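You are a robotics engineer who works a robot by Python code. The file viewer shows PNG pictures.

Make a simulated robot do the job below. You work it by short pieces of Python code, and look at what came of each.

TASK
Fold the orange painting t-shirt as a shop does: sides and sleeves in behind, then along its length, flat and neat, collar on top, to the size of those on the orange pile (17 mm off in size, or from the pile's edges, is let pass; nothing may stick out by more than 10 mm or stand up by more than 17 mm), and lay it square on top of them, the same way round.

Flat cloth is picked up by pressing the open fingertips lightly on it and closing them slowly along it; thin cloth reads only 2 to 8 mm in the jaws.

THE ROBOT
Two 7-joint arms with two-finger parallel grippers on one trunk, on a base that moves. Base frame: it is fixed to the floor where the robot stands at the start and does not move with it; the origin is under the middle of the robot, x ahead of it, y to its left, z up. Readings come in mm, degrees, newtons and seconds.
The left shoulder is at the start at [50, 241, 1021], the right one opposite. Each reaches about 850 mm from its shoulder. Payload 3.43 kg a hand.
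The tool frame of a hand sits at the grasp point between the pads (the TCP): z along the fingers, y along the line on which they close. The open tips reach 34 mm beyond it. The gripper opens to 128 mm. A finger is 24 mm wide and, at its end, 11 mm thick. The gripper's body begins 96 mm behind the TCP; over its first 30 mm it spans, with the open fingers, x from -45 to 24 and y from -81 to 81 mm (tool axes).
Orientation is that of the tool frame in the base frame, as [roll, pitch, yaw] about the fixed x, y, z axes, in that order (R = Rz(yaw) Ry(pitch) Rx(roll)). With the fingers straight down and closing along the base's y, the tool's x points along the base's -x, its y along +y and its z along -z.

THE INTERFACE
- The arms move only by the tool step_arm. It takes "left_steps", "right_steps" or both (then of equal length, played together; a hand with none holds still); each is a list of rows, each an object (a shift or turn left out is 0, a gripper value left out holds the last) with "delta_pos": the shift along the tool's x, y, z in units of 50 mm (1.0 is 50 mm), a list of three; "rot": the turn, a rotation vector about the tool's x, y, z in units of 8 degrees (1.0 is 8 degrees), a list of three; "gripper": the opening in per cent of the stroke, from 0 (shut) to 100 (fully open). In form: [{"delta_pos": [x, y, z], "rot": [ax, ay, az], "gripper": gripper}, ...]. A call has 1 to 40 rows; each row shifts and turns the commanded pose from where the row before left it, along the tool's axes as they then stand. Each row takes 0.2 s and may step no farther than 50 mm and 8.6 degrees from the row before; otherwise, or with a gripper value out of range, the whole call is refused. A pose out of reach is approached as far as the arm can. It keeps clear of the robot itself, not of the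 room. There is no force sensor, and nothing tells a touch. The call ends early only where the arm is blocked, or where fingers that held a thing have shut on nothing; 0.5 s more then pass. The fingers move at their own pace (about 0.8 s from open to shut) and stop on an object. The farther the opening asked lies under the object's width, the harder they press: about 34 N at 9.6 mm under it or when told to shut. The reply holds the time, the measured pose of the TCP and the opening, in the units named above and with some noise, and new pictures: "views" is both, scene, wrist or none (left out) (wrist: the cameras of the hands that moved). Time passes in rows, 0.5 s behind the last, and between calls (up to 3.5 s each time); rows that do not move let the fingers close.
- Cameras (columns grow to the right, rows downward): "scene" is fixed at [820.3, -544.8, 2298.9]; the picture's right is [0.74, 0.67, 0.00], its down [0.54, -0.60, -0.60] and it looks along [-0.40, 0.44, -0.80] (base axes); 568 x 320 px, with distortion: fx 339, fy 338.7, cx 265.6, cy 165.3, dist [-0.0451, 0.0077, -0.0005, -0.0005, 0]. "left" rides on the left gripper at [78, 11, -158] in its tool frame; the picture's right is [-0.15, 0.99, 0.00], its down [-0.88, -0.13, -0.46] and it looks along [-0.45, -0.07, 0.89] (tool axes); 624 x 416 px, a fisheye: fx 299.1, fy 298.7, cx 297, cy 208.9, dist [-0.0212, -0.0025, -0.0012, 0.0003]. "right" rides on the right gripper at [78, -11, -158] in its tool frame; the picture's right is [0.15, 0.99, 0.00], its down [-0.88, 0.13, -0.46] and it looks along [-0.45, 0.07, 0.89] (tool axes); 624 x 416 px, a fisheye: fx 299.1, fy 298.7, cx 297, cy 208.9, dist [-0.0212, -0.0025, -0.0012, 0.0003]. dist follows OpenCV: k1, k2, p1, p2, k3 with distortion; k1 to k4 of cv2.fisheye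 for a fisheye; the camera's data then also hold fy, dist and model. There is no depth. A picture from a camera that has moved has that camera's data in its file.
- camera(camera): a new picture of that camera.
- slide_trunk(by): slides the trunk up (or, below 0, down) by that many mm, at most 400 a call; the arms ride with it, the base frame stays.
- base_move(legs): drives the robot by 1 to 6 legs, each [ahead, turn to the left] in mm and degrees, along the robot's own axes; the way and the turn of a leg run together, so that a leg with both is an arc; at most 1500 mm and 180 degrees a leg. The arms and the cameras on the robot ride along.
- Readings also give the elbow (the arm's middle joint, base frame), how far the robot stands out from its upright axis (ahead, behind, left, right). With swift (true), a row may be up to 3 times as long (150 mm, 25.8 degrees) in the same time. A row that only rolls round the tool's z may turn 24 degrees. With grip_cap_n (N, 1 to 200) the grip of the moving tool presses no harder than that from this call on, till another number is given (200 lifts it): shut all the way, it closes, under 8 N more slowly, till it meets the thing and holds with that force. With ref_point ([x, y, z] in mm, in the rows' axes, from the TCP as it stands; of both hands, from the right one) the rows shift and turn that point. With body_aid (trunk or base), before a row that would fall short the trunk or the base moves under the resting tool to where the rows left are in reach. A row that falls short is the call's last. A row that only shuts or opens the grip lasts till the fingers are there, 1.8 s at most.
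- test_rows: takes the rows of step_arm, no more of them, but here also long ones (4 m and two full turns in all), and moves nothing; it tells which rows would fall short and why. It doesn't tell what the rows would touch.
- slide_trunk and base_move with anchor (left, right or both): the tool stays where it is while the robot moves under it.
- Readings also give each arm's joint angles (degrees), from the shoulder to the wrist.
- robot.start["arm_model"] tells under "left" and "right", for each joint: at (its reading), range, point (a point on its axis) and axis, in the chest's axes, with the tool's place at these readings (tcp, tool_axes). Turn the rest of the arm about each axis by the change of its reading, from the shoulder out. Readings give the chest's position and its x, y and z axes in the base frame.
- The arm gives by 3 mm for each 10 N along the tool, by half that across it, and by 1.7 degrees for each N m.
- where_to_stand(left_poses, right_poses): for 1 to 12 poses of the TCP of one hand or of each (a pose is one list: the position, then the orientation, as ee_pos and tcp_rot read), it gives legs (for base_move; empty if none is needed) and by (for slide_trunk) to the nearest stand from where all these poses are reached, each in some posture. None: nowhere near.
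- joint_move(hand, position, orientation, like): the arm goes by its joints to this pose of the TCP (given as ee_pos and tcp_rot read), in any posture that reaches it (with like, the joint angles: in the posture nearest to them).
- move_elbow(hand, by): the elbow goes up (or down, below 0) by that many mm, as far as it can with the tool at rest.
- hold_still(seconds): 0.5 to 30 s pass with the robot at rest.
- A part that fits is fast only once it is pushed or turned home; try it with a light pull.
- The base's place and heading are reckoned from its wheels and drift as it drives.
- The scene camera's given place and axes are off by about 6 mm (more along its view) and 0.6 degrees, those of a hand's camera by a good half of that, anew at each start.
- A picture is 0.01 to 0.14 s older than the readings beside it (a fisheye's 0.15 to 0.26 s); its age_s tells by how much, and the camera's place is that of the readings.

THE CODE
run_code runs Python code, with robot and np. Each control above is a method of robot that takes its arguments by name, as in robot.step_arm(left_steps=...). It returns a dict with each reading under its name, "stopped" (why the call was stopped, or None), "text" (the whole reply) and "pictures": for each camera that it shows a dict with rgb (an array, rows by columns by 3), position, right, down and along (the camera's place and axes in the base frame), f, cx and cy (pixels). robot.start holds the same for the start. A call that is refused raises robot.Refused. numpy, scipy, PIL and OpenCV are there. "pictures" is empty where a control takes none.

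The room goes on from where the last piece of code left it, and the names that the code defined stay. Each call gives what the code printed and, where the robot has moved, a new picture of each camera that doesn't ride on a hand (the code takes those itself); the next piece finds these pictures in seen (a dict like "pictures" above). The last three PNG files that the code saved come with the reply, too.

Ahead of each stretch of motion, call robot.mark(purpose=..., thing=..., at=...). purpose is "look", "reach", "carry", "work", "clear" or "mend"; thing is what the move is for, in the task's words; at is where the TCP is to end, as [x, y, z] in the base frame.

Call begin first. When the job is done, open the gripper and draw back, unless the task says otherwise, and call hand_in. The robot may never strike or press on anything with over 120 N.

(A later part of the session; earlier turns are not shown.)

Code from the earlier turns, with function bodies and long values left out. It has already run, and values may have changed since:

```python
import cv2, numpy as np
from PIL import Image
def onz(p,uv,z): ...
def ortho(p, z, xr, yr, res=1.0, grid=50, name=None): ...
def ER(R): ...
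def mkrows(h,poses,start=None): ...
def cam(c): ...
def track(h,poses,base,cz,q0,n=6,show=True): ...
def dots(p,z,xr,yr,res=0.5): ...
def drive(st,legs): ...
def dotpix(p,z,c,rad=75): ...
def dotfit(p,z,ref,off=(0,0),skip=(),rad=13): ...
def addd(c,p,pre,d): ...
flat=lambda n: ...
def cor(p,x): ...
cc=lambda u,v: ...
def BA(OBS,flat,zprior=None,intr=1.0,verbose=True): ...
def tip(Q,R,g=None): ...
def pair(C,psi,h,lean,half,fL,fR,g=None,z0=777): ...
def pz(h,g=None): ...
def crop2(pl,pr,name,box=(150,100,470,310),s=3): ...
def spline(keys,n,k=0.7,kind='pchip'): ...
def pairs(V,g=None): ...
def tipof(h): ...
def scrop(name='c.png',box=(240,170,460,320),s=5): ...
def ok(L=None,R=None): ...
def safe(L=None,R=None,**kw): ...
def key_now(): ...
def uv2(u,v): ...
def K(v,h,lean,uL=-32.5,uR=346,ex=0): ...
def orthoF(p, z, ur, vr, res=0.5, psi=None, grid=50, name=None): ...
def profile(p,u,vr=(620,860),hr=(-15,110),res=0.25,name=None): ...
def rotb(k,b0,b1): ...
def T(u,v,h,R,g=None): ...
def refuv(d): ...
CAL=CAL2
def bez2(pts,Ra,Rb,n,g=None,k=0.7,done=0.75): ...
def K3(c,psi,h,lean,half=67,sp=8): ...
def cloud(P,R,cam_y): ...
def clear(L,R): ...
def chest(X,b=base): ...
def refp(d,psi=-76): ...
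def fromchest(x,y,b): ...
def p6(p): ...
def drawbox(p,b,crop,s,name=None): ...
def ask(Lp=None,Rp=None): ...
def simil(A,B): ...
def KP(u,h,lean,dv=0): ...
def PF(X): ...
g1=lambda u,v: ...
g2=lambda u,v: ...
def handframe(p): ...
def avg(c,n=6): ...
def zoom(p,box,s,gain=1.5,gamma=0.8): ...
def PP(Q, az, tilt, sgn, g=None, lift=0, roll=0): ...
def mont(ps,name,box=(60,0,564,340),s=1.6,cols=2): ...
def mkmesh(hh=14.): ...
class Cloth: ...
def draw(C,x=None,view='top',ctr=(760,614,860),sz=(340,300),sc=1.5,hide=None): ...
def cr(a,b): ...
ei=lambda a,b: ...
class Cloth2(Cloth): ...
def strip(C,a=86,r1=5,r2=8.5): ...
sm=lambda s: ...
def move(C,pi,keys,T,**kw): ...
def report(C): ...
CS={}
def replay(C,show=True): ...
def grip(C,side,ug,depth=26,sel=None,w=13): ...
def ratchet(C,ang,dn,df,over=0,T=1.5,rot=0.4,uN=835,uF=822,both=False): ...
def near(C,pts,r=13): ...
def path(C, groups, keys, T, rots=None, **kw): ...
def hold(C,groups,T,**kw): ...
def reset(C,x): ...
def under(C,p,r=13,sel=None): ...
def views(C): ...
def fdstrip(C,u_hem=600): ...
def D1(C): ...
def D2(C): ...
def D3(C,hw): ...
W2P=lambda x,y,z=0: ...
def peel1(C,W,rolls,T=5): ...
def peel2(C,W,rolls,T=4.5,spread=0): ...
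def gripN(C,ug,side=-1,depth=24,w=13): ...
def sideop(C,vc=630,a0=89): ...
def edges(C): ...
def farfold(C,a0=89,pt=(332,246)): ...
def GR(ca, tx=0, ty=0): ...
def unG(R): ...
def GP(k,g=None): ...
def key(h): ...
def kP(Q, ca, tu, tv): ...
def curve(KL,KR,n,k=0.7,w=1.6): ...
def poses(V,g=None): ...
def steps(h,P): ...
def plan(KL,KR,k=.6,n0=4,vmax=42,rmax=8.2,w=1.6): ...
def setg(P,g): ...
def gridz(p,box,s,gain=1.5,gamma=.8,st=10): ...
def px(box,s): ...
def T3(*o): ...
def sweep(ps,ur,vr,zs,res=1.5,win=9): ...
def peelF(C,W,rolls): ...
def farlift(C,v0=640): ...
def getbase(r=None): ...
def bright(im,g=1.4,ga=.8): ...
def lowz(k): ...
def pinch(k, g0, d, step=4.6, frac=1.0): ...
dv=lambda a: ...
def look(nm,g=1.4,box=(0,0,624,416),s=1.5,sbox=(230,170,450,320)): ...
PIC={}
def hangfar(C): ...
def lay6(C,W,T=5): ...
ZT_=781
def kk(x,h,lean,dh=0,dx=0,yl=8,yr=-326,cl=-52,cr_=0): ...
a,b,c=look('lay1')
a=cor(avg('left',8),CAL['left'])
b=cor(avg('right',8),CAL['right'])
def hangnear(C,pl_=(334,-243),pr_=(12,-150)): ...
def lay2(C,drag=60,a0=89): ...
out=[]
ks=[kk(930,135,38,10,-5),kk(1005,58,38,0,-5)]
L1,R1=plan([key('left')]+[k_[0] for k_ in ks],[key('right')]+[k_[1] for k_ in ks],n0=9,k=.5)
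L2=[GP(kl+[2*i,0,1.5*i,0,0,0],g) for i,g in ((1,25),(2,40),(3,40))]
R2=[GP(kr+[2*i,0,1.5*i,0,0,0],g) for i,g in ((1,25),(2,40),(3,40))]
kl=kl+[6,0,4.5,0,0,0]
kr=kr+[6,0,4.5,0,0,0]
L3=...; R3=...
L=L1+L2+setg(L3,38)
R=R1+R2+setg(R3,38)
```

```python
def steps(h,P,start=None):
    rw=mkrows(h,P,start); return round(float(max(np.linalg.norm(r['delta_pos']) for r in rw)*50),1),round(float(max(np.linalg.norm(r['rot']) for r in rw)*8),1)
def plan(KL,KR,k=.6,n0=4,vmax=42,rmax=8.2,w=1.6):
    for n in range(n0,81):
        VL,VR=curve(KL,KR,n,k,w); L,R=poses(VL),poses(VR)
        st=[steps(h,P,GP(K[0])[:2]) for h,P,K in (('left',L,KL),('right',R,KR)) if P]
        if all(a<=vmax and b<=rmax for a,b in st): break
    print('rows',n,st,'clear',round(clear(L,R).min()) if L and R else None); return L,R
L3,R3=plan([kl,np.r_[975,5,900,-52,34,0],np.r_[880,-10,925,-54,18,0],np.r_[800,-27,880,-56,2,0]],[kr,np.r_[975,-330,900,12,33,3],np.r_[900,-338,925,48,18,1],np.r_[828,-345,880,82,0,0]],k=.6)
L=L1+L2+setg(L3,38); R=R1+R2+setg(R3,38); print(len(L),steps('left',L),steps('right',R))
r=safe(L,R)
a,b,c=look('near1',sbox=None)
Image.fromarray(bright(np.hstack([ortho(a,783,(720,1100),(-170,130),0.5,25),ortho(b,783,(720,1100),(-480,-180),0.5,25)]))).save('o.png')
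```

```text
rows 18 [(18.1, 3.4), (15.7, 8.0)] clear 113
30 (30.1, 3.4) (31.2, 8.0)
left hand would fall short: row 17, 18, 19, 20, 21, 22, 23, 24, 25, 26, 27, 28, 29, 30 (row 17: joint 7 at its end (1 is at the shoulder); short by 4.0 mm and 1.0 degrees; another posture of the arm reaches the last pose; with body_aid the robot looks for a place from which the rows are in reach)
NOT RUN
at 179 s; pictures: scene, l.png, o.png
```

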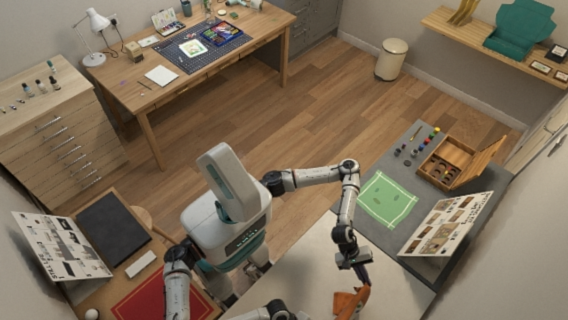

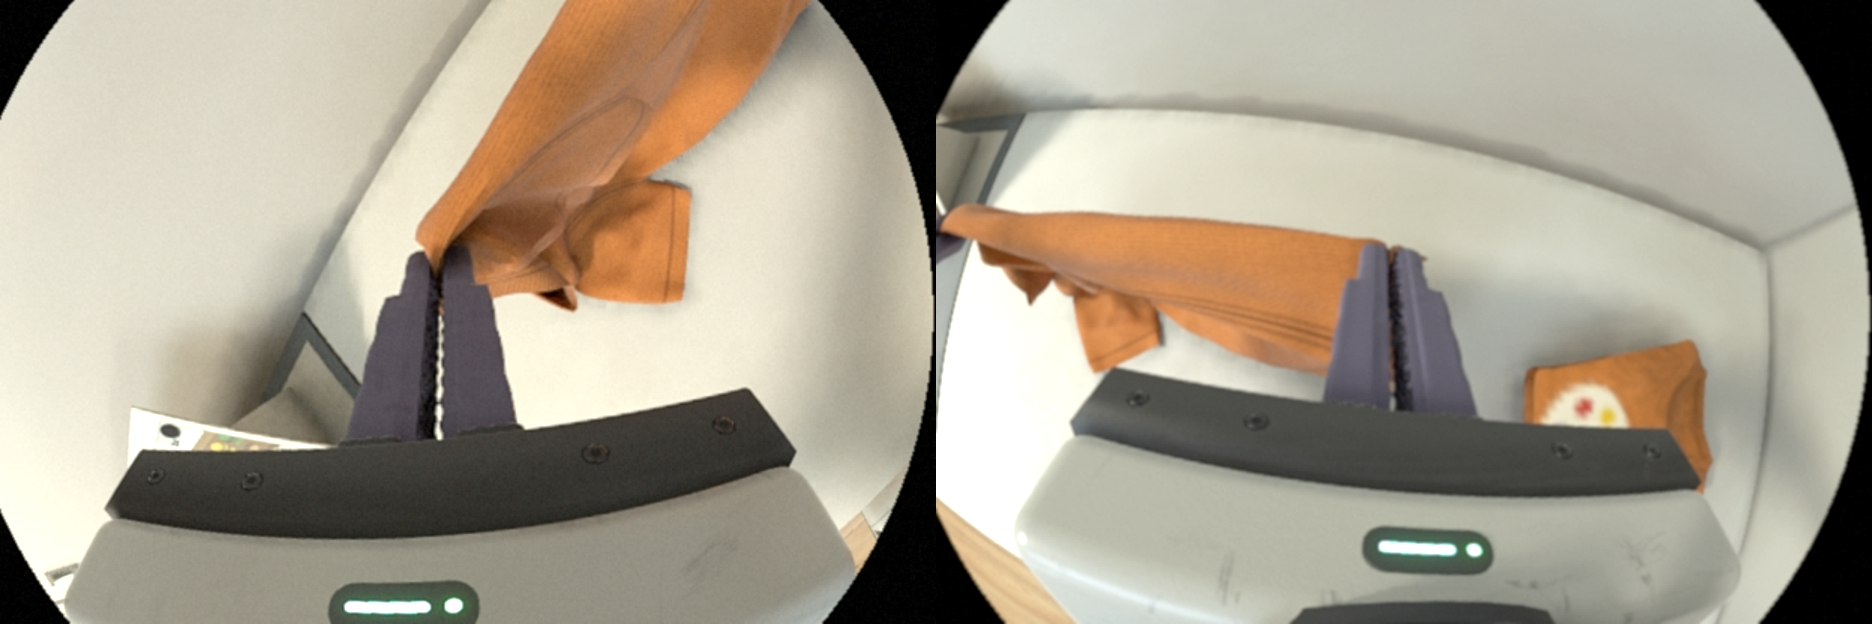

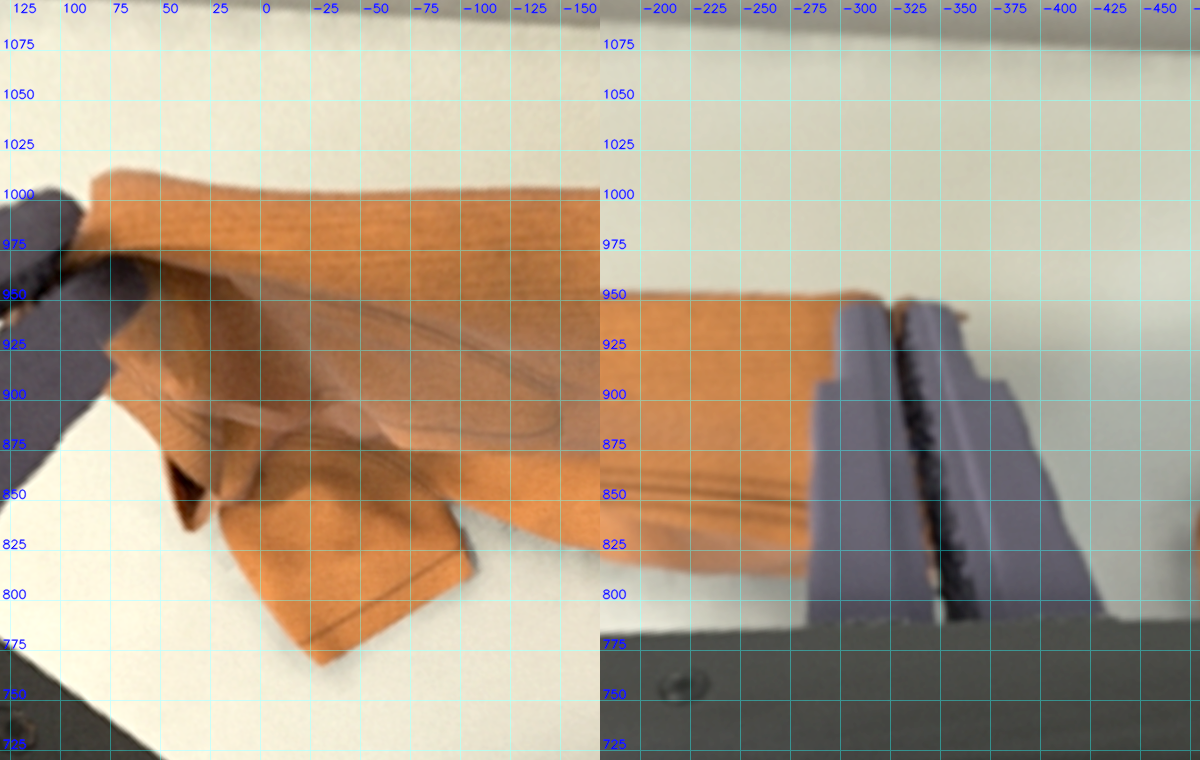

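```python
L3,R3=plan([kl,np.r_[975,5,900,-25,34,0],np.r_[880,-10,925,40,18,0],np.r_[800,-27,880,100,2,0]],[kr,np.r_[975,-330,900,12,33,3],np.r_[900,-338,925,48,18,1],np.r_[828,-345,880,82,0,0]],k=.25)
L=L1+L2+setg(L3,38); R=R1+R2+setg(R3,38); print(len(L),steps('left',L),steps('right',R))
r=safe(L,R)
def pics(nm):
    a=cor(avg('left',4),CAL['left']); b=cor(avg('right',4),CAL['right']); c=cor(avg('scene',3),CAL['scene']); PIC[nm]=(a,b,c); return a,b,c
if r:
    a,b,c=pics('near1')
    Image.fromarray(bright(np.hstack([ortho(a,783,(720,1100),(-170,130),0.5,25),ortho(b,783,(720,1100),(-480,-180),0.5,25)]),1.25)).save('o.png')
```

```text
rows 23 [(14.5, 8.2), (14.2, 5.0)] clear 151
35 (30.1, 8.2) (31.2, 5.0)
left at [798.8 -27.1 914.1] err [-0.  -0.1  0.1] ang 0.3 gap 37.1 q [103.0, 37.2, -102.2, 88.9, 98.9, -84.7, -24.5] elb [604.0, 209.0, 1167.0]
right at [ 828.7 -344.4  915.4] err [0.7 0.6 1.4] ang 0.3 gap 37.1 q [99.4, 17.4, -99.9, 63.2, -78.9, 87.9, -42.5] elb [586.0, -521.0, 1159.0]
t 186.0 stopped None chest [265.9, -176.7, 1113.2]
at 186 s; pictures: scene, o.png
```

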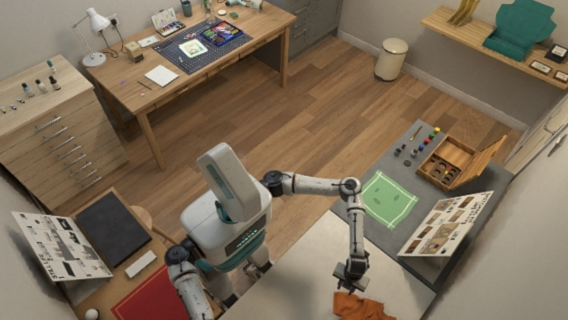

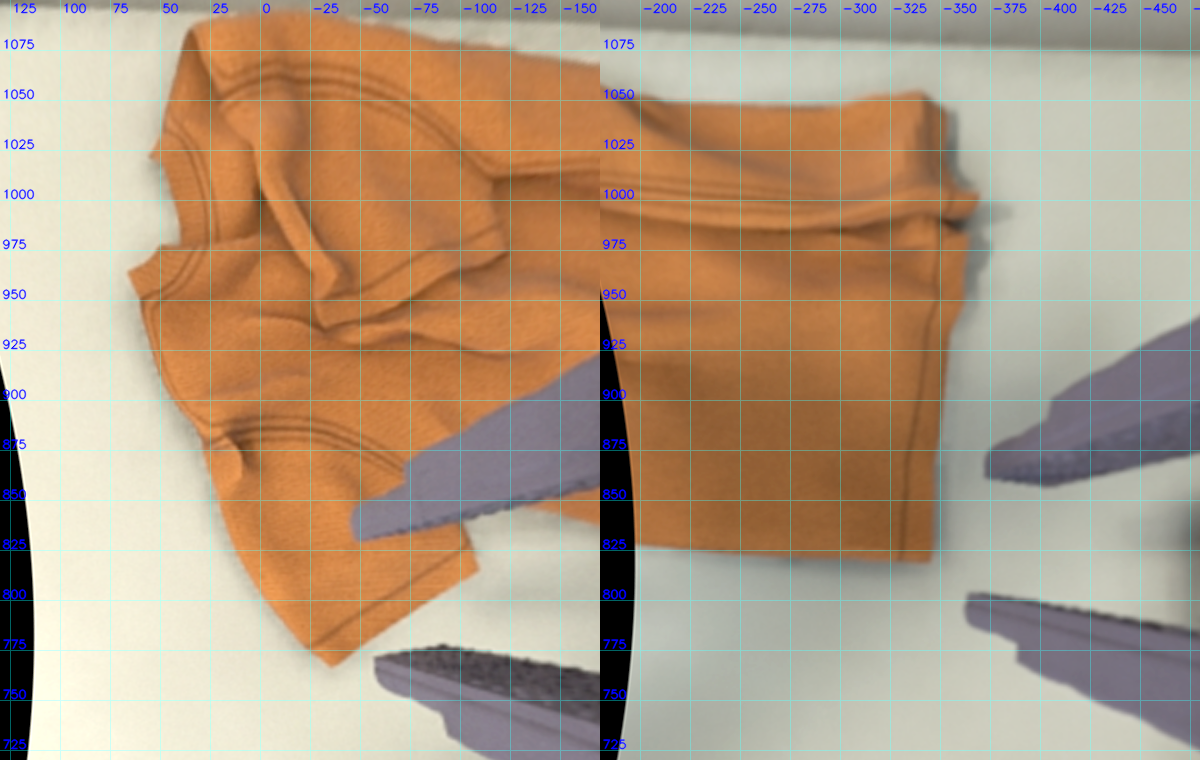

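```python
kpl=np.r_[796,-35,780.6,120,0,0]; kpr=np.r_[843,-331,780.4,87,0,0]
L,R=plan([key('left'),kpl+[0,0,30,-3,0,0],kpl],[key('right'),kpr+[0,0,30,0,0,0],kpr],n0=8,k=.9)
L=setg(L,36)+pinch(kpl,36,dv(30),4.4); R=setg(R,36)+pinch(kpr,36,dv(-3),4.4)
r=safe(L,R)
if r:
    a,b,c=pics('near2'); Image.fromarray(np.hstack([zoom(p_,(200,90,400,240),3,1.3) for p_ in (a,b)])).save('l.png')
```

```text
rows 8 [(18.8, 4.2), (19.0, 1.4)] clear 138
left at [809.9 -27.  817. ] err [-0.4 -0.2  2.4] ang 0.3 gap 2.7 q [92.6, 33.8, -106.3, 82.2, 94.2, -75.5, -7.7] elb [617.0, 192.0, 1126.0]
right at [ 860.  -331.6  817.5] err [0.5 0.3 3.1] ang 0.2 gap 3.4 q [87.9, 8.2, -102.0, 46.0, -82.8, 79.9, -54.8] elb [601.0, -473.0, 1104.0]
t 190.3 stopped None chest [265.1, -176.8, 1119.3]
at 190 s; pictures: scene, l.png
```

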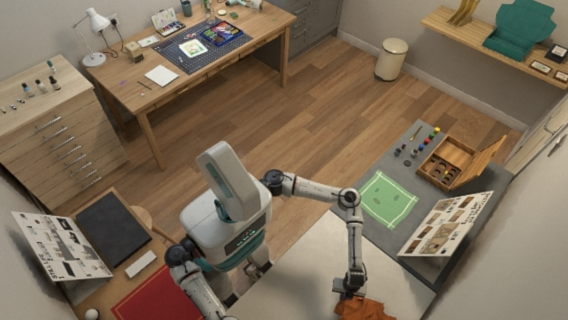

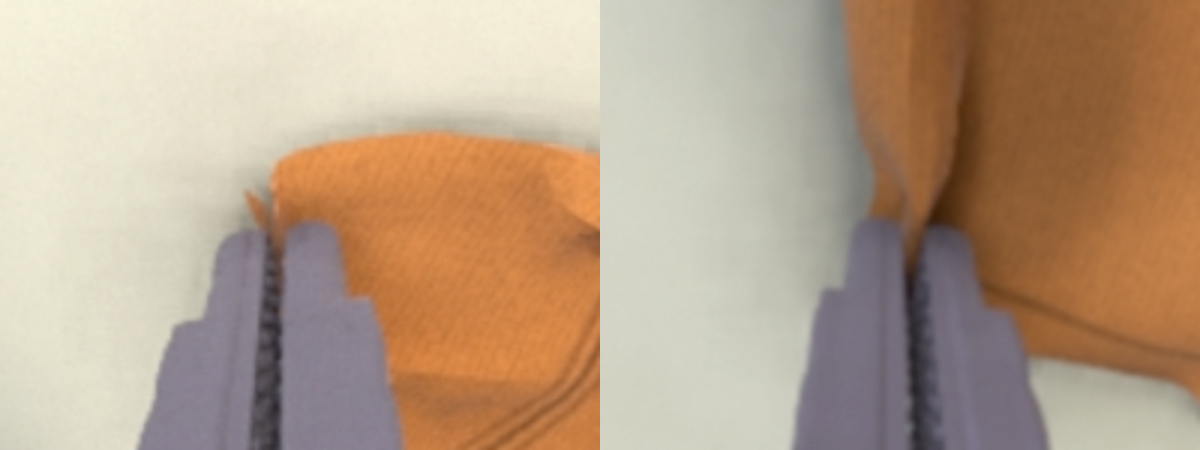

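```python
KL=[key('left'),np.r_[822,-20,870,114,5,0],np.r_[865,-12,1050,103,25,0],np.r_[915,-9,1200,96,44,0],np.r_[950,-9,1280,95,54,0]]
KR=[key('right'),np.r_[862,-333,825,88,6,0],np.r_[880,-337,965,90,22,0],np.r_[918,-338,1108,90,40,0],np.r_[950,-338,1188,90,50,0]]
L,R=plan(KL,KR,n0=20,k=.6)
print([int(np.linalg.norm((a_[0]+34*a_[1][:,2])-(b_[0]+34*b_[1][:,2]))) for a_,b_ in zip(L,R)])
robot.mark(purpose='mend',thing='orange t-shirt, lifted by sleeve and hem to spread it',at=[922.,-9.,1300.])
r=safe(L,R)
if r: a,b,c=look('hang2',s=1.2,sbox=None)
```

```text
rows 20 [(33.1, 4.5), (29.4, 3.8)] clear 148
[310, 311, 314, 316, 319, 323, 326, 329, 332, 335, 337, 339, 340, 341, 341, 341, 341, 341, 341, 341]
left at [ 922.1  -10.1 1300.3] err [-0.4 -1.1  0.3] ang 0.2 gap 2.4 q [130.2, 31.3, -91.3, 71.7, 78.2, -81.2, -40.2] elb [559.0, 184.0, 1288.0]
right at [ 925.1 -338.  1210.1] err [1.1 0.  0.2] ang 0.3 gap 3.4 q [121.7, 21.2, -93.4, 70.7, -100.6, 71.9, -42.3] elb [539.0, -536.0, 1265.0]
t 194.7 stopped None chest [266.0, -176.7, 1110.7]
at 196 s; pictures: scene, l.png
```

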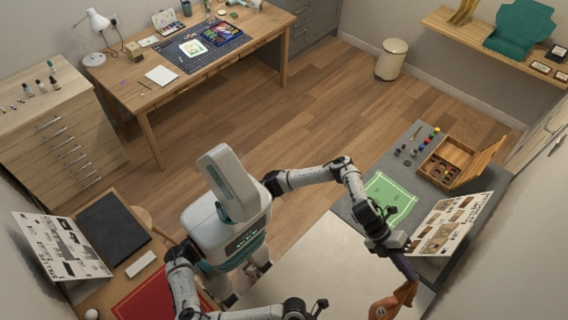

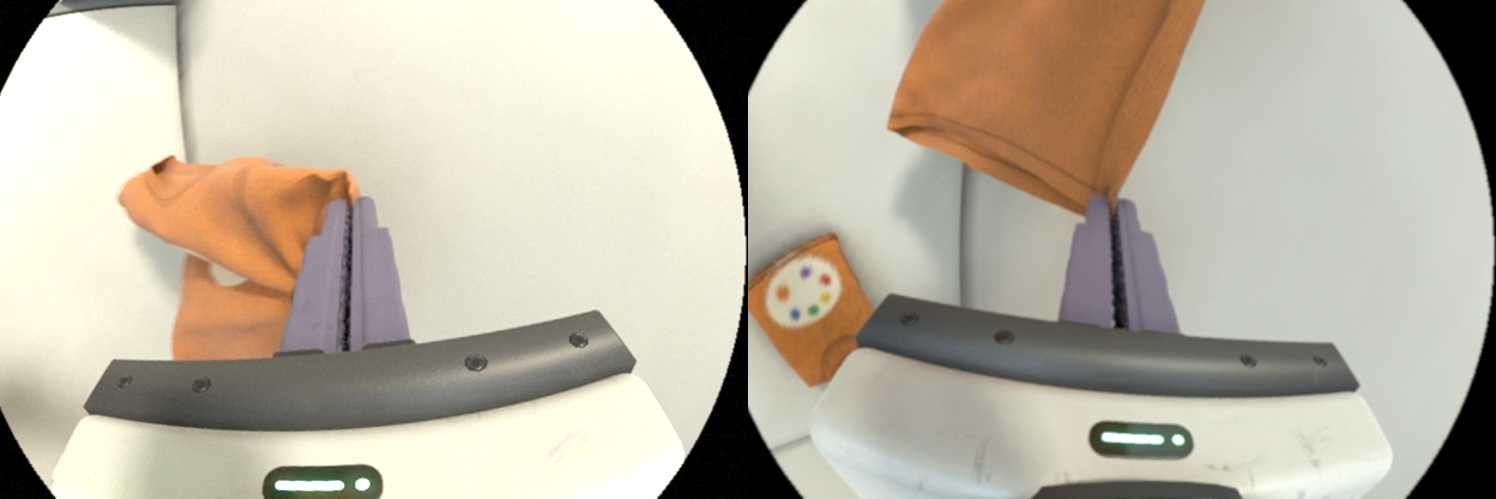

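```python
a=cor(avg('left',8),CAL['left']); c=cor(avg('scene',8),CAL['scene'])
i1=zoom(a,(85,115,315,305),4,1.25,.95); i2=zoom(c,(350,265,440,320),8,1.2); i2=np.vstack([i2,np.zeros((i1.shape[0]-i2.shape[0],i2.shape[1],3),np.uint8)])
Image.fromarray(np.hstack([i1,i2])).save('l.png'); print(a['position'])
f_=px((85,115),4)
print(onz(b,(118,107),920)[0],onz(b,(118,107),890)[0])
```

```text
[ 802.2   67.9 1396.2]
[ 904.3 -322.5  920. ] [ 912.9 -327.4  890. ]
at 196 s; pictures: l.png
```

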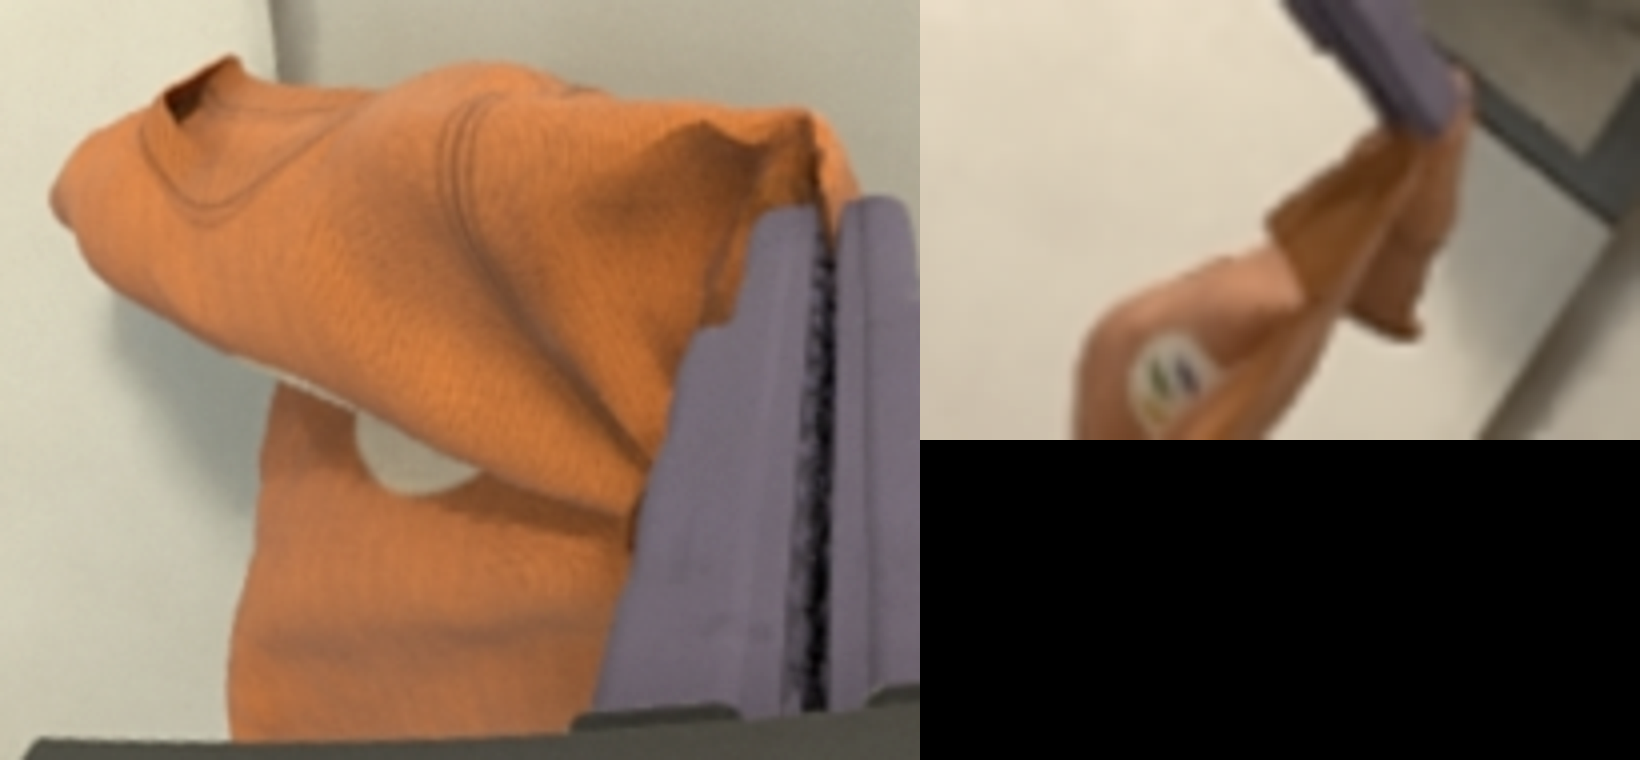

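```python
def k2(xl,hl,ll,xr,hr,lr,yl=-9,yr=-338,cl=93,cr_=90): return np.r_[xl,yl,ZT_+hl,cl,ll,0],np.r_[xr,yr,ZT_+hr,cr_,lr,0]
ks=[k2(990,503,56,990,432,53),k2(1008,492,57,1008,432,54),k2(985,462,54,985,400,52),k2(830,305,28,830,235,28),k2(690,168,3,690,85,4),k2(610,140,-8,610,52,-6),k2(548,132,-17,548,42,-12)]
L,R=plan([key('left')]+[k_[0] for k_ in ks],[key('right')]+[k_[1] for k_ in ks],n0=32,k=.5)
robot.mark(purpose='mend',thing='orange t-shirt, spread face down on the table',at=[558.,-9.,946.])
r=safe(L,R)
if r:
    a,b,c=pics('lay2')
    Image.fromarray(bright(np.hstack([ortho(p_,783,(500,1000),(-400,160),0.9,50) for p_ in (a,b,c)]),1.25)).save('o.png')
```

```text
rows 32 [(25.2, 3.3), (26.6, 3.2)] clear 173
left at [557.7  -9.5 946.1] err [-0.2 -0.5  0.6] ang 0.3 gap 2.4 q [110.4, 53.5, -99.9, 127.9, 120.1, -91.6, -8.8] elb [545.0, 279.0, 1178.0]
right at [ 555.7 -338.7  857.3] err [ 0.6 -0.7  1. ] ang 0.2 gap 3.4 q [99.3, 39.3, -104.9, 124.0, -77.0, 81.1, -13.5] elb [528.0, -624.0, 1147.0]
t 202.9 stopped None chest [265.9, -176.9, 1111.4]
at 203 s; pictures: scene, o.png
```

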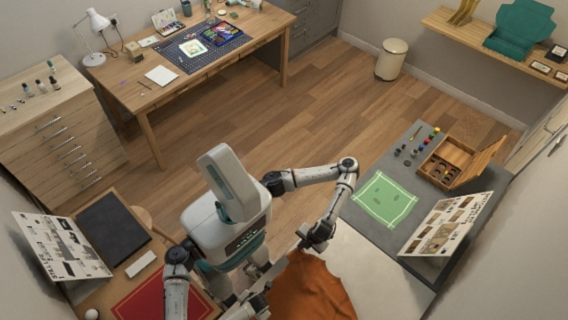

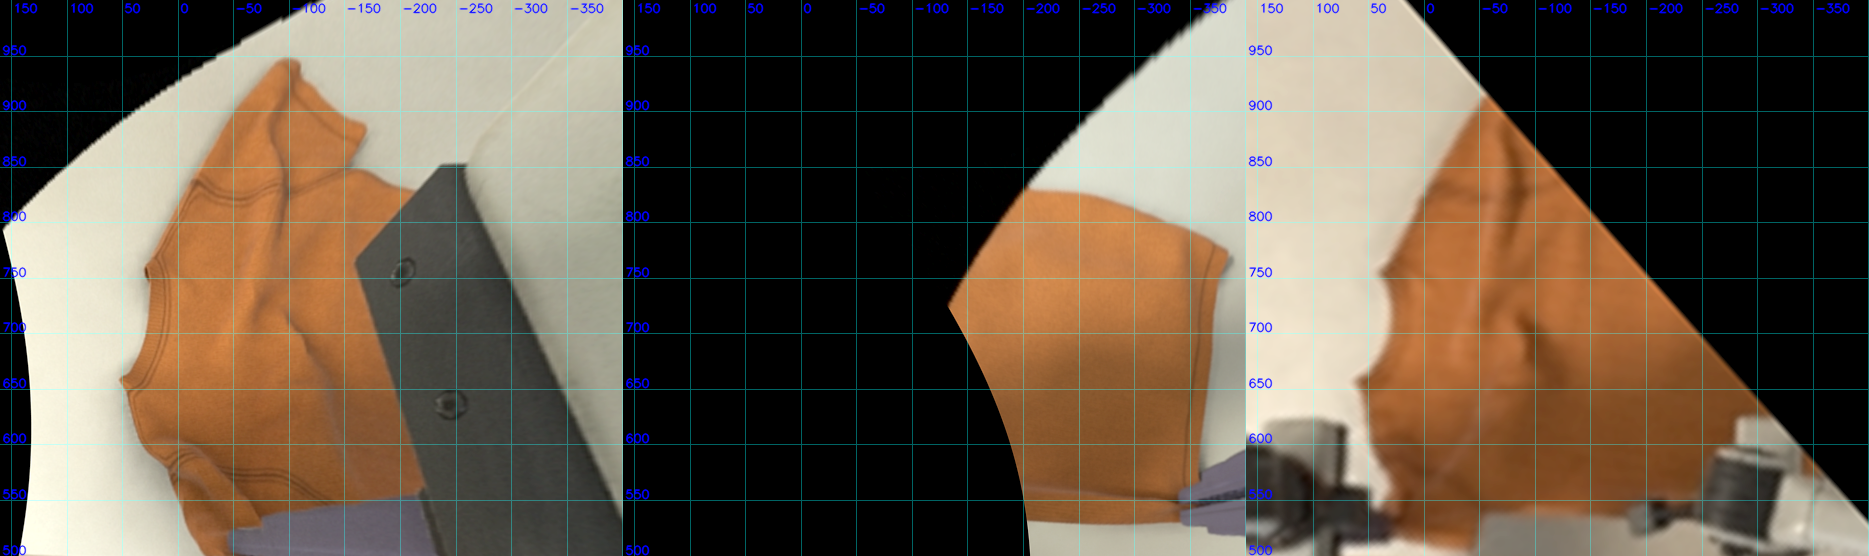

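```python
a=cor(avg('left',10),CAL['left']); b=cor(avg('right',10),CAL['right']); PIC['lay2']=(a,b,c)
Image.fromarray(np.hstack([zoom(a,(280,40,600,300),3,1.5,.95),zoom(b,(280,0,600,260),3,1.5,.95)])).save('l.png'); print(a['position'],b['position'])
```

```text
[ 610.9   67.3 1090.9] [ 577.9 -259.9 1016. ]
at 203 s; pictures: l.png
```

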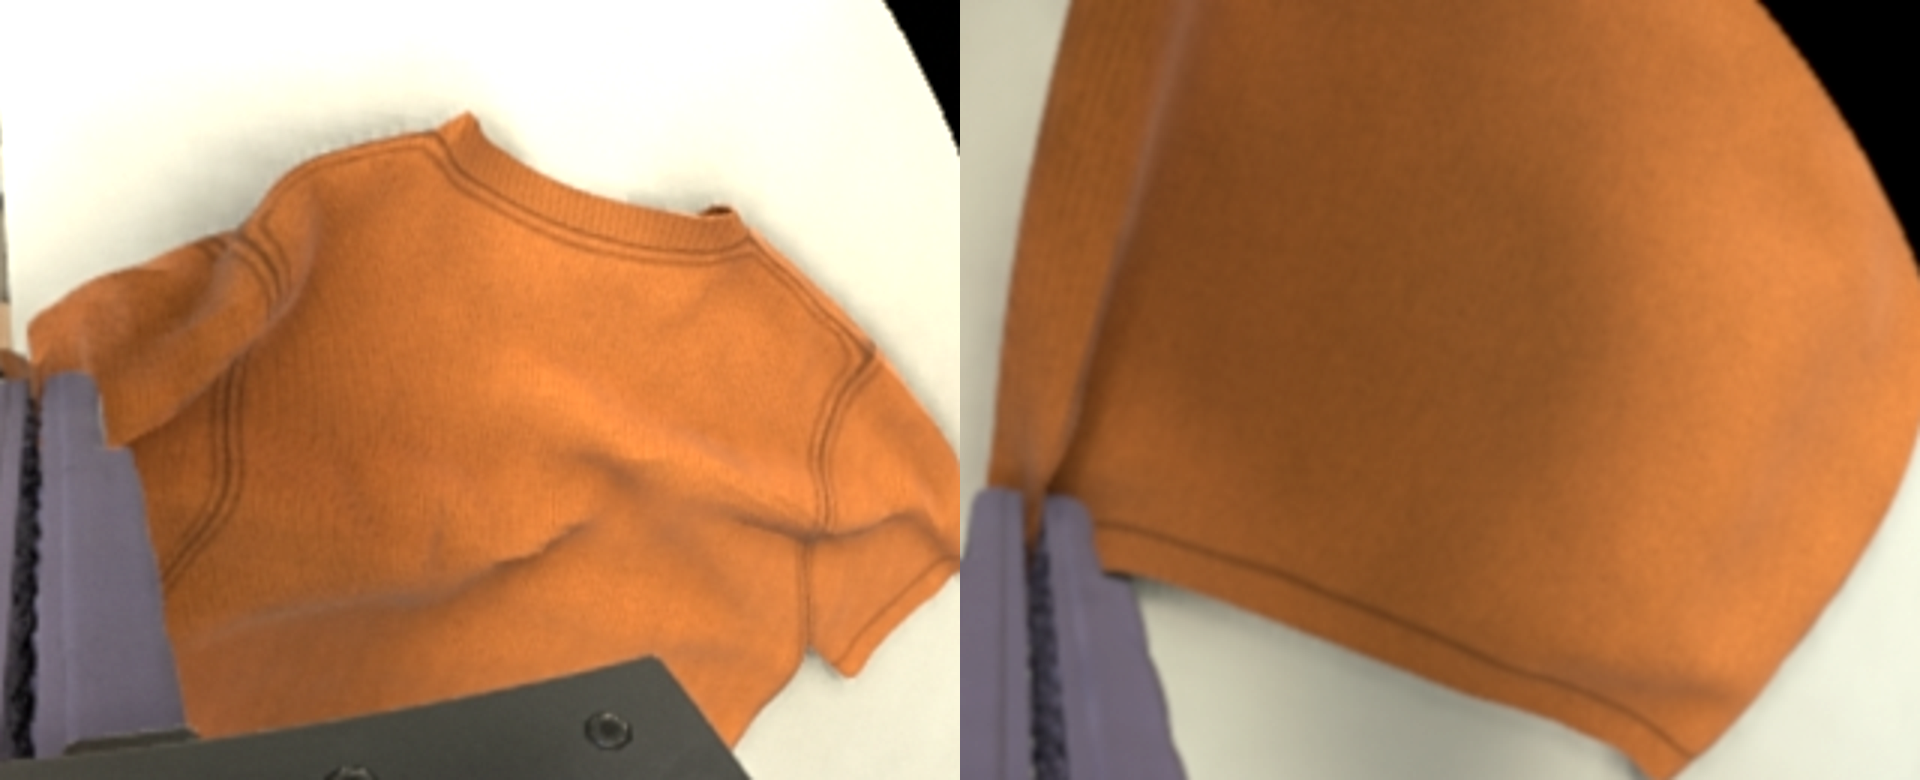

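```python
ks=[k2(546,120,-17,546,32,-12,-30,-360),k2(548,118,-17,546,30,-12,-48,-380)]
L,R=plan([key('left')]+[k_[0] for k_ in ks],[key('right')]+[k_[1] for k_ in ks],n0=6,k=.7)
r=safe(L,R)
if r:
    a,b,c=pics('lay3')
    Image.fromarray(bright(np.hstack([ortho(a,783,(500,1000),(-260,110),0.6,50),ortho(b,783,(500,1000),(-450,-180),0.6,50),ortho(c,783,(500,1000),(-340,110),0.6,50)]),1.25)).save('o.png')
```

```text
rows 6 [(9.5, 0.0), (9.8, 0.0)] clear 176
left at [558.  -47.9 932. ] err [0.1 0.1 0.5] ang 0.3 gap 2.4 q [107.7, 45.6, -99.7, 126.0, 118.5, -87.5, -4.1] elb [575.0, 247.0, 1178.0]
right at [ 553.9 -379.8  844.8] err [0.8 0.2 0.5] ang 0.2 gap 3.4 q [98.4, 47.3, -106.8, 125.9, -79.9, 81.8, -19.3] elb [498.0, -655.0, 1138.0]
t 205.0 stopped None chest [265.9, -176.7, 1111.3]
at 205 s; pictures: scene, o.png
```

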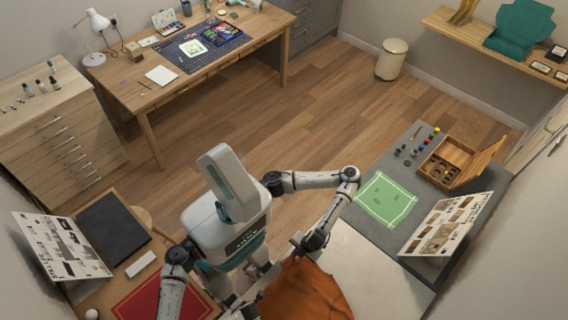

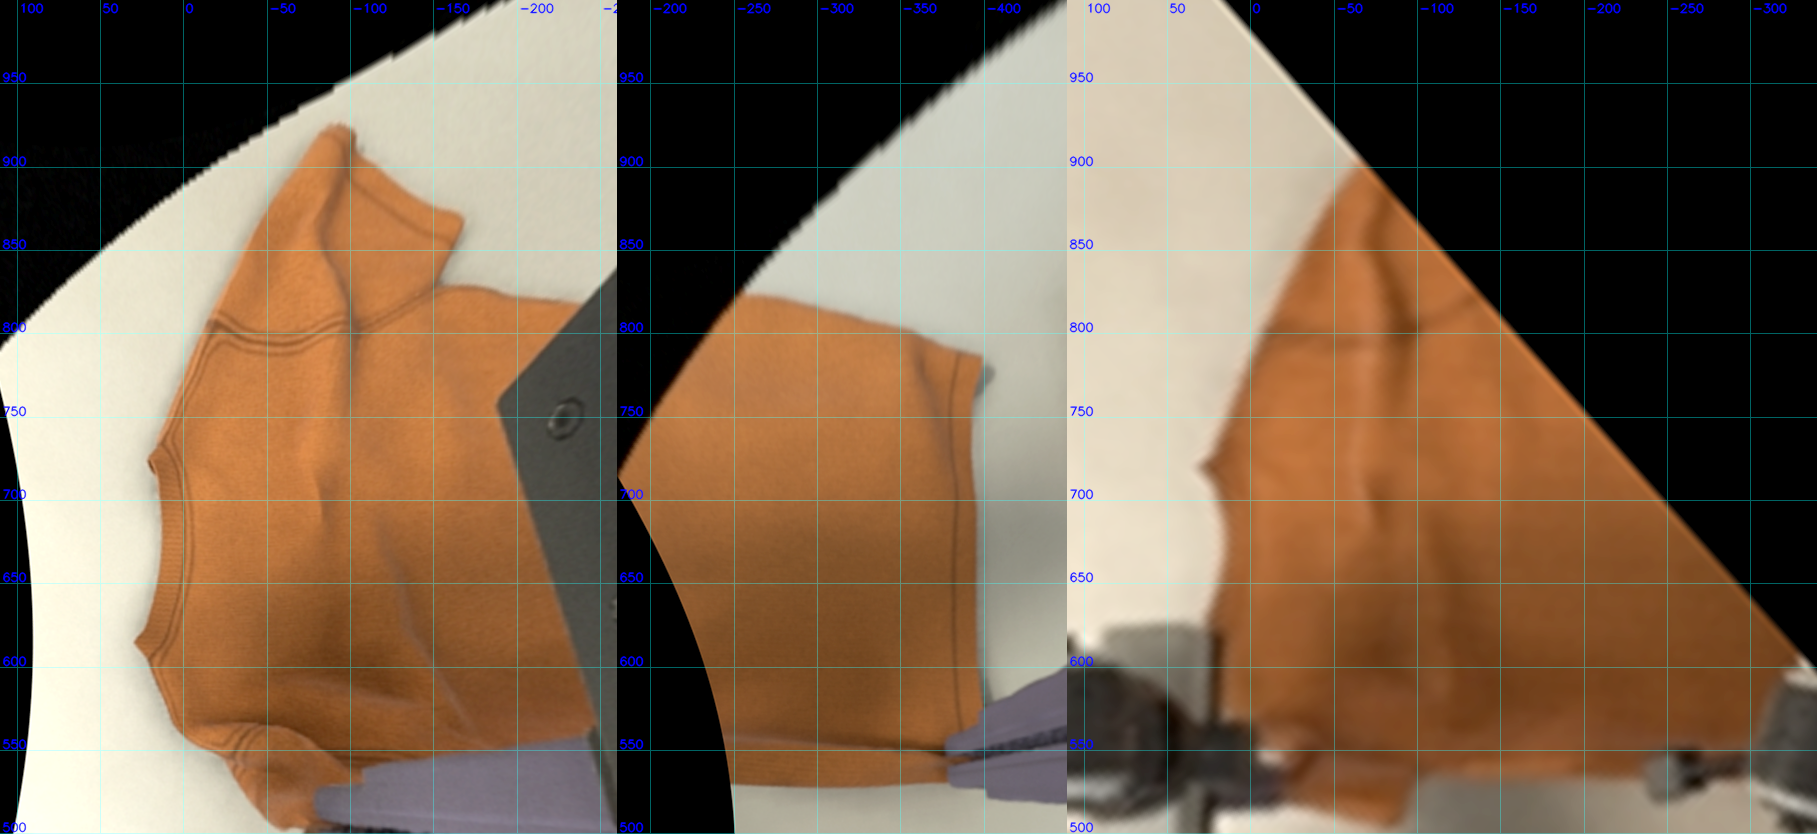

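```python
ks=[k2(580,120,-22,560,35,-18,-58,-380),k2(638,103,-28,578,32,-25,-70,-380),k2(683,58,-33,590,24,-31,-77,-380),k2(701,22,-35,595,17,-35,-80,-380)]
L,R=plan([key('left')]+[k_[0] for k_ in ks],[key('right')]+[k_[1] for k_ in ks],n0=11,k=.7)
robot.mark(purpose='work',thing='near side and sleeve of the orange t-shirt, folded in',at=[720.,-80.,831.])
r=safe(L,R)
if r:
    a,b,c=pics('nf1')
    Image.fromarray(bright(np.hstack([ortho(a,786,(520,860),(-260,60),0.45,25),ortho(b,786,(520,860),(-450,-180),0.45,25)]),1.35)).save('o.png')
```

```text
rows 11 [(26.8, 2.3), (8.7, 2.7)] clear 146
left at [720.3 -80.  831.5] err [-0.2  0.   0.6] ang 0.4 gap 2.4 q [88.7, 19.7, -105.0, 62.3, 121.1, -100.1, -40.7] elb [641.0, 119.0, 1097.0]
right at [ 615.6 -379.9  826.2] err [1.1 0.1 0.3] ang 0.3 gap 3.4 q [90.7, 31.6, -107.4, 87.8, -61.9, 96.1, -41.8] elb [555.0, -591.0, 1105.9]
t 207.7 stopped None chest [266.0, -176.7, 1109.1]
at 208 s; pictures: scene, o.png
```

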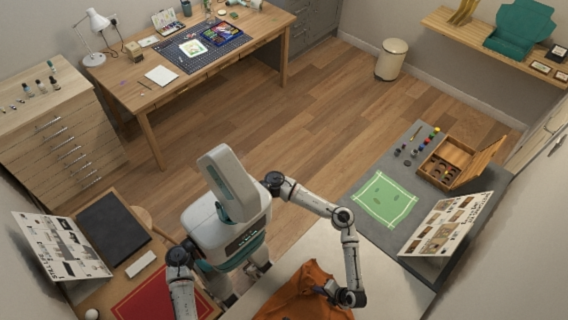

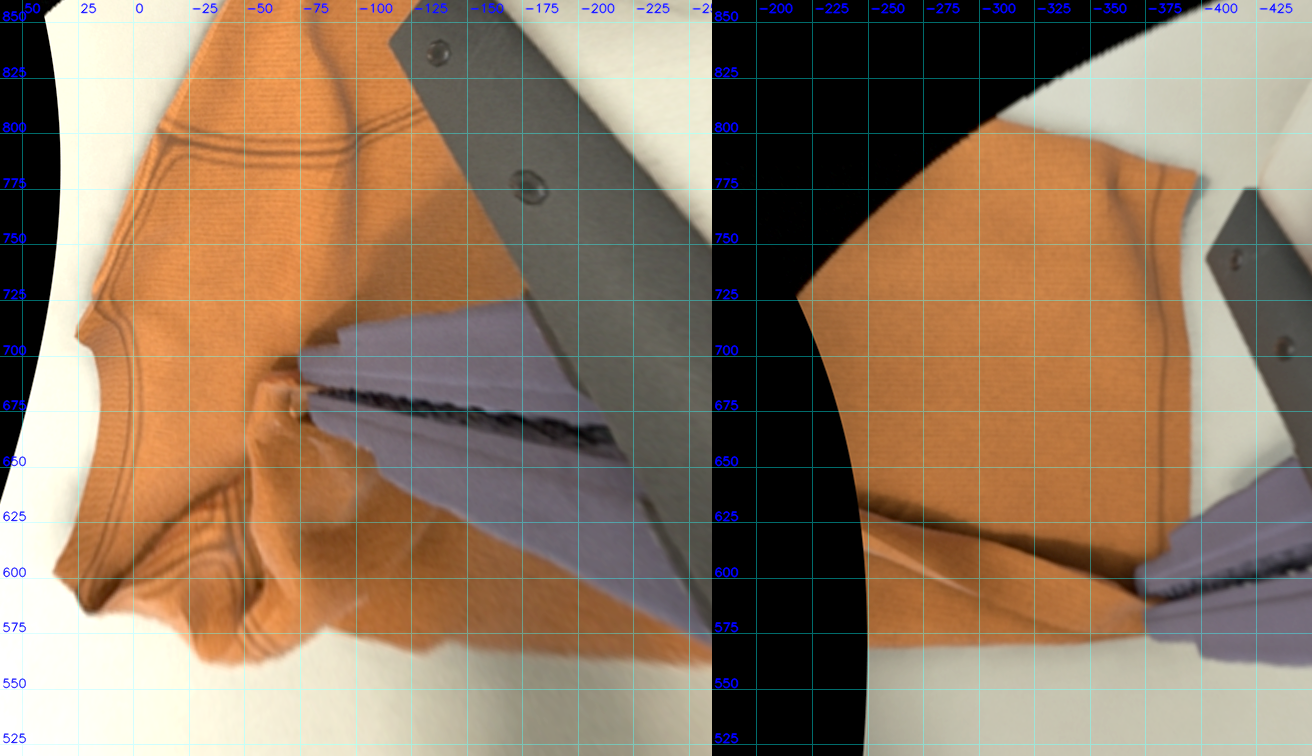

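```python
a=cor(avg('left',10),CAL['left']); c=cor(avg('scene',12),CAL['scene']); PIC['nf1']=(a,b,c)
i1=zoom(a,(150,40,370,260),3.6,1.6,.9); i2=bright(ortho(c,790,(520,860),(-260,70),340/792,25),1.35)[:792]
Image.fromarray(np.hstack([i1,i2])).save('l.png'); print(a['position'])
```

```text
[814.5  -3.  953.4]
at 208 s; pictures: l.png
```

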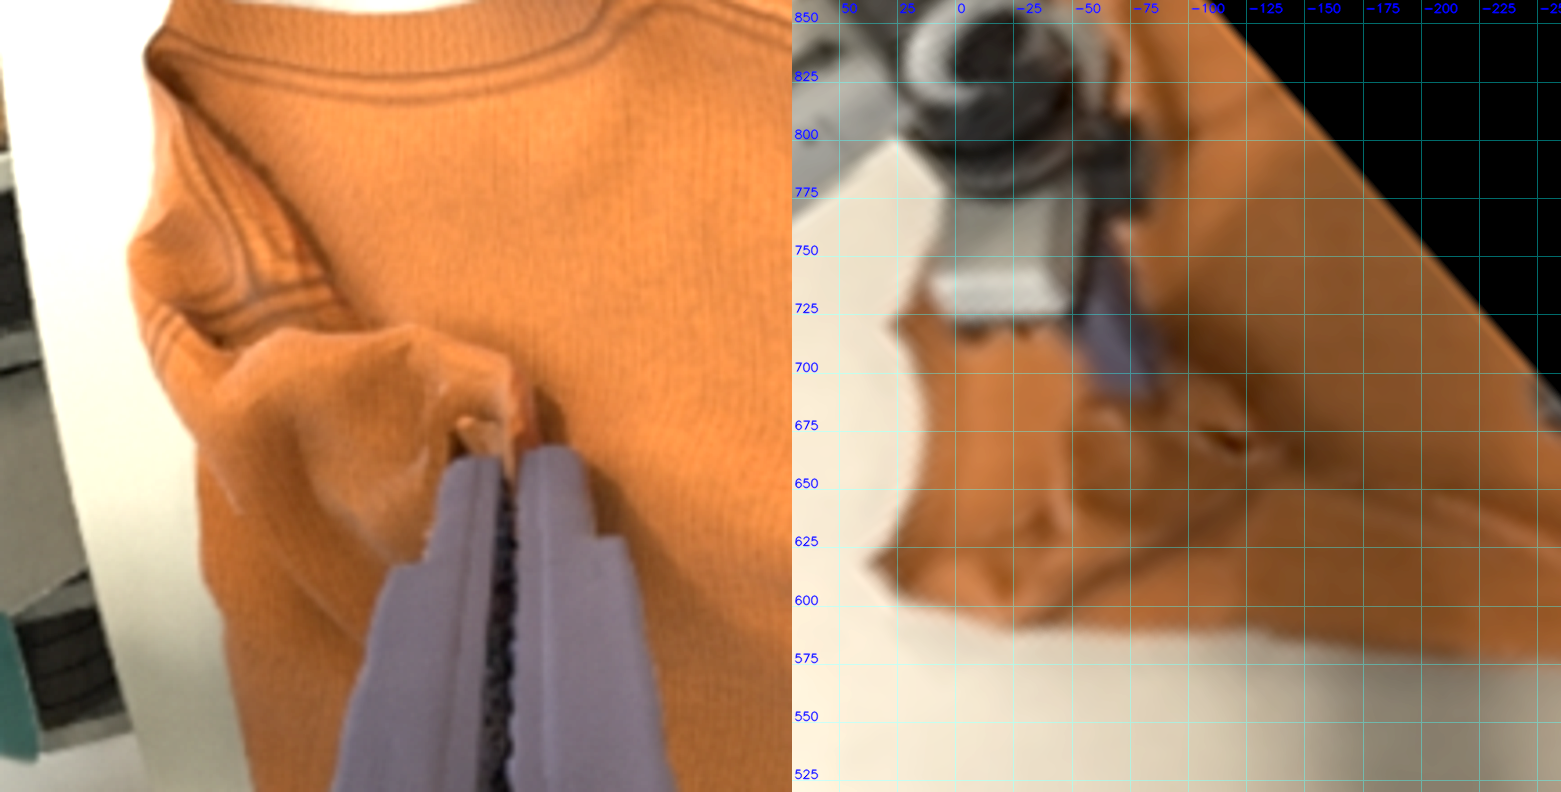

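```python
ks=[k2(680,70,-33,592,24,-33,-74,-380),k2(620,118,-28,580,33,-28,-70,-380),k2(556,112,-25,566,35,-25,-66,-380),k2(508,64,-24,552,30,-22,-66,-380)]
L1,R1=plan([key('left')]+[k_[0] for k_ in ks],[key('right')]+[k_[1] for k_ in ks],n0=11,k=.7)
robot.mark(purpose='mend',thing='near sleeve of the orange t-shirt, laid flat',at=[725.,-82.,833.])
r=safe(L1,R1)
if r:
    a,b,c=pics('nf2')
    Image.fromarray(np.hstack([bright(ortho(p_,786,(470,760),(-240,70),0.55,25),1.35) for p_ in (a,c)])).save('o.png')
```

```text
rows 11 [(35.2, 2.3), (8.2, 2.3)] clear 147
left at [521.3 -65.9 876.4] err [-0.5  0.1  0.3] ang 0.2 gap 2.4 q [100.4, 41.4, -105.3, 127.2, 115.4, -79.8, -2.0] elb [594.0, 228.0, 1151.0]
right at [ 565.8 -380.3  843.3] err [ 1.1 -0.3  0.8] ang 0.1 gap 3.4 q [96.7, 42.8, -107.6, 114.1, -70.6, 85.8, -27.5] elb [517.0, -638.0, 1134.0]
t 210.6 stopped None chest [266.0, -176.7, 1111.9]
at 211 s; pictures: scene, o.png
```

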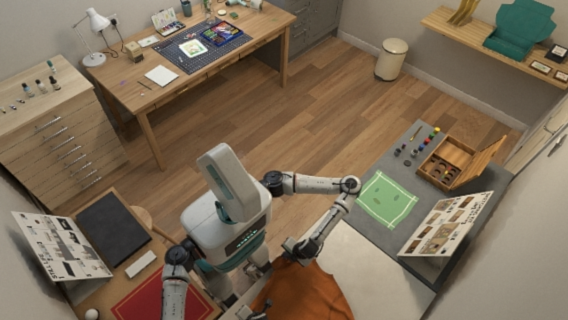

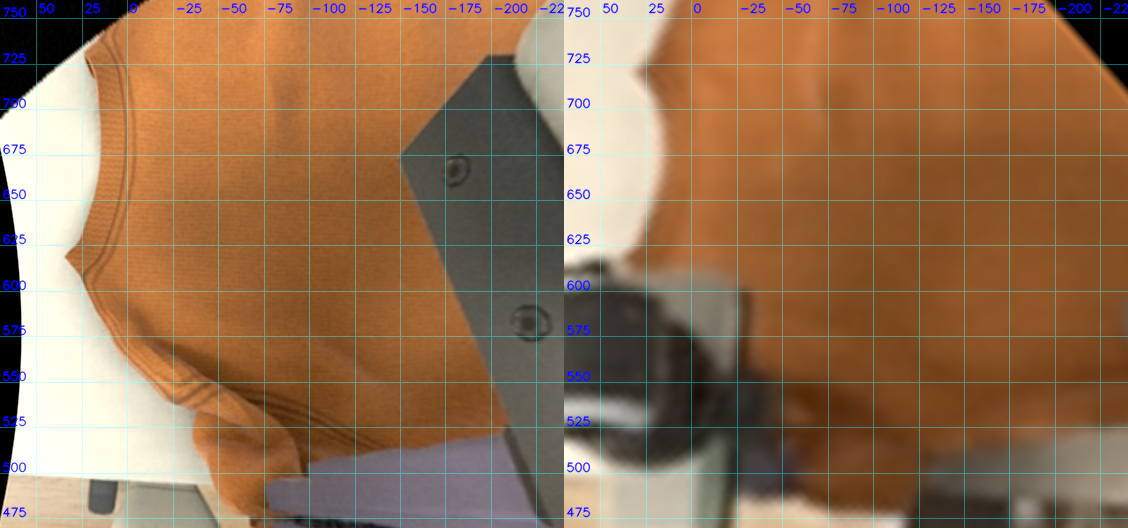

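```python
ks=[k2(540,62,-25,558,31,-24,-70,-380),k2(600,56,-29,568,30,-28,-76,-380),k2(665,46,-33,578,25,-32,-80,-380),k2(712,24,-35,585,18,-35,-82,-380)]
L1,R1=plan([key('left')]+[k_[0] for k_ in ks],[key('right')]+[k_[1] for k_ in ks],n0=12,k=.6)
r=safe(L1,R1)
if r:
    a,b,c=pics('nf3')
    Image.fromarray(np.hstack([bright(ortho(a,792,(530,800),(-240,70),0.5,25),1.35),bright(ortho(c,792,(530,800),(-240,70),0.5,25),1.35),bright(ortho(b,788,(530,800),(-430,-230),0.5,25),1.35)])).save('o.png')
```

```text
rows 12 [(24.3, 1.6), (4.8, 1.5)] clear 144
left at [731.3 -82.2 833.1] err [-0.2 -0.2  0.2] ang 0.3 gap 2.4 q [88.2, 17.3, -105.5, 57.2, 121.1, -101.1, -43.4] elb [643.0, 106.0, 1099.0]
right at [ 605.4 -380.6  827.9] err [ 0.9 -0.6  1. ] ang 0.3 gap 3.4 q [90.6, 33.1, -107.6, 90.9, -62.5, 94.7, -40.3] elb [551.0, -598.0, 1111.0]
t 213.5 stopped None chest [265.8, -176.7, 1114.2]
at 213 s; pictures: scene, o.png
```

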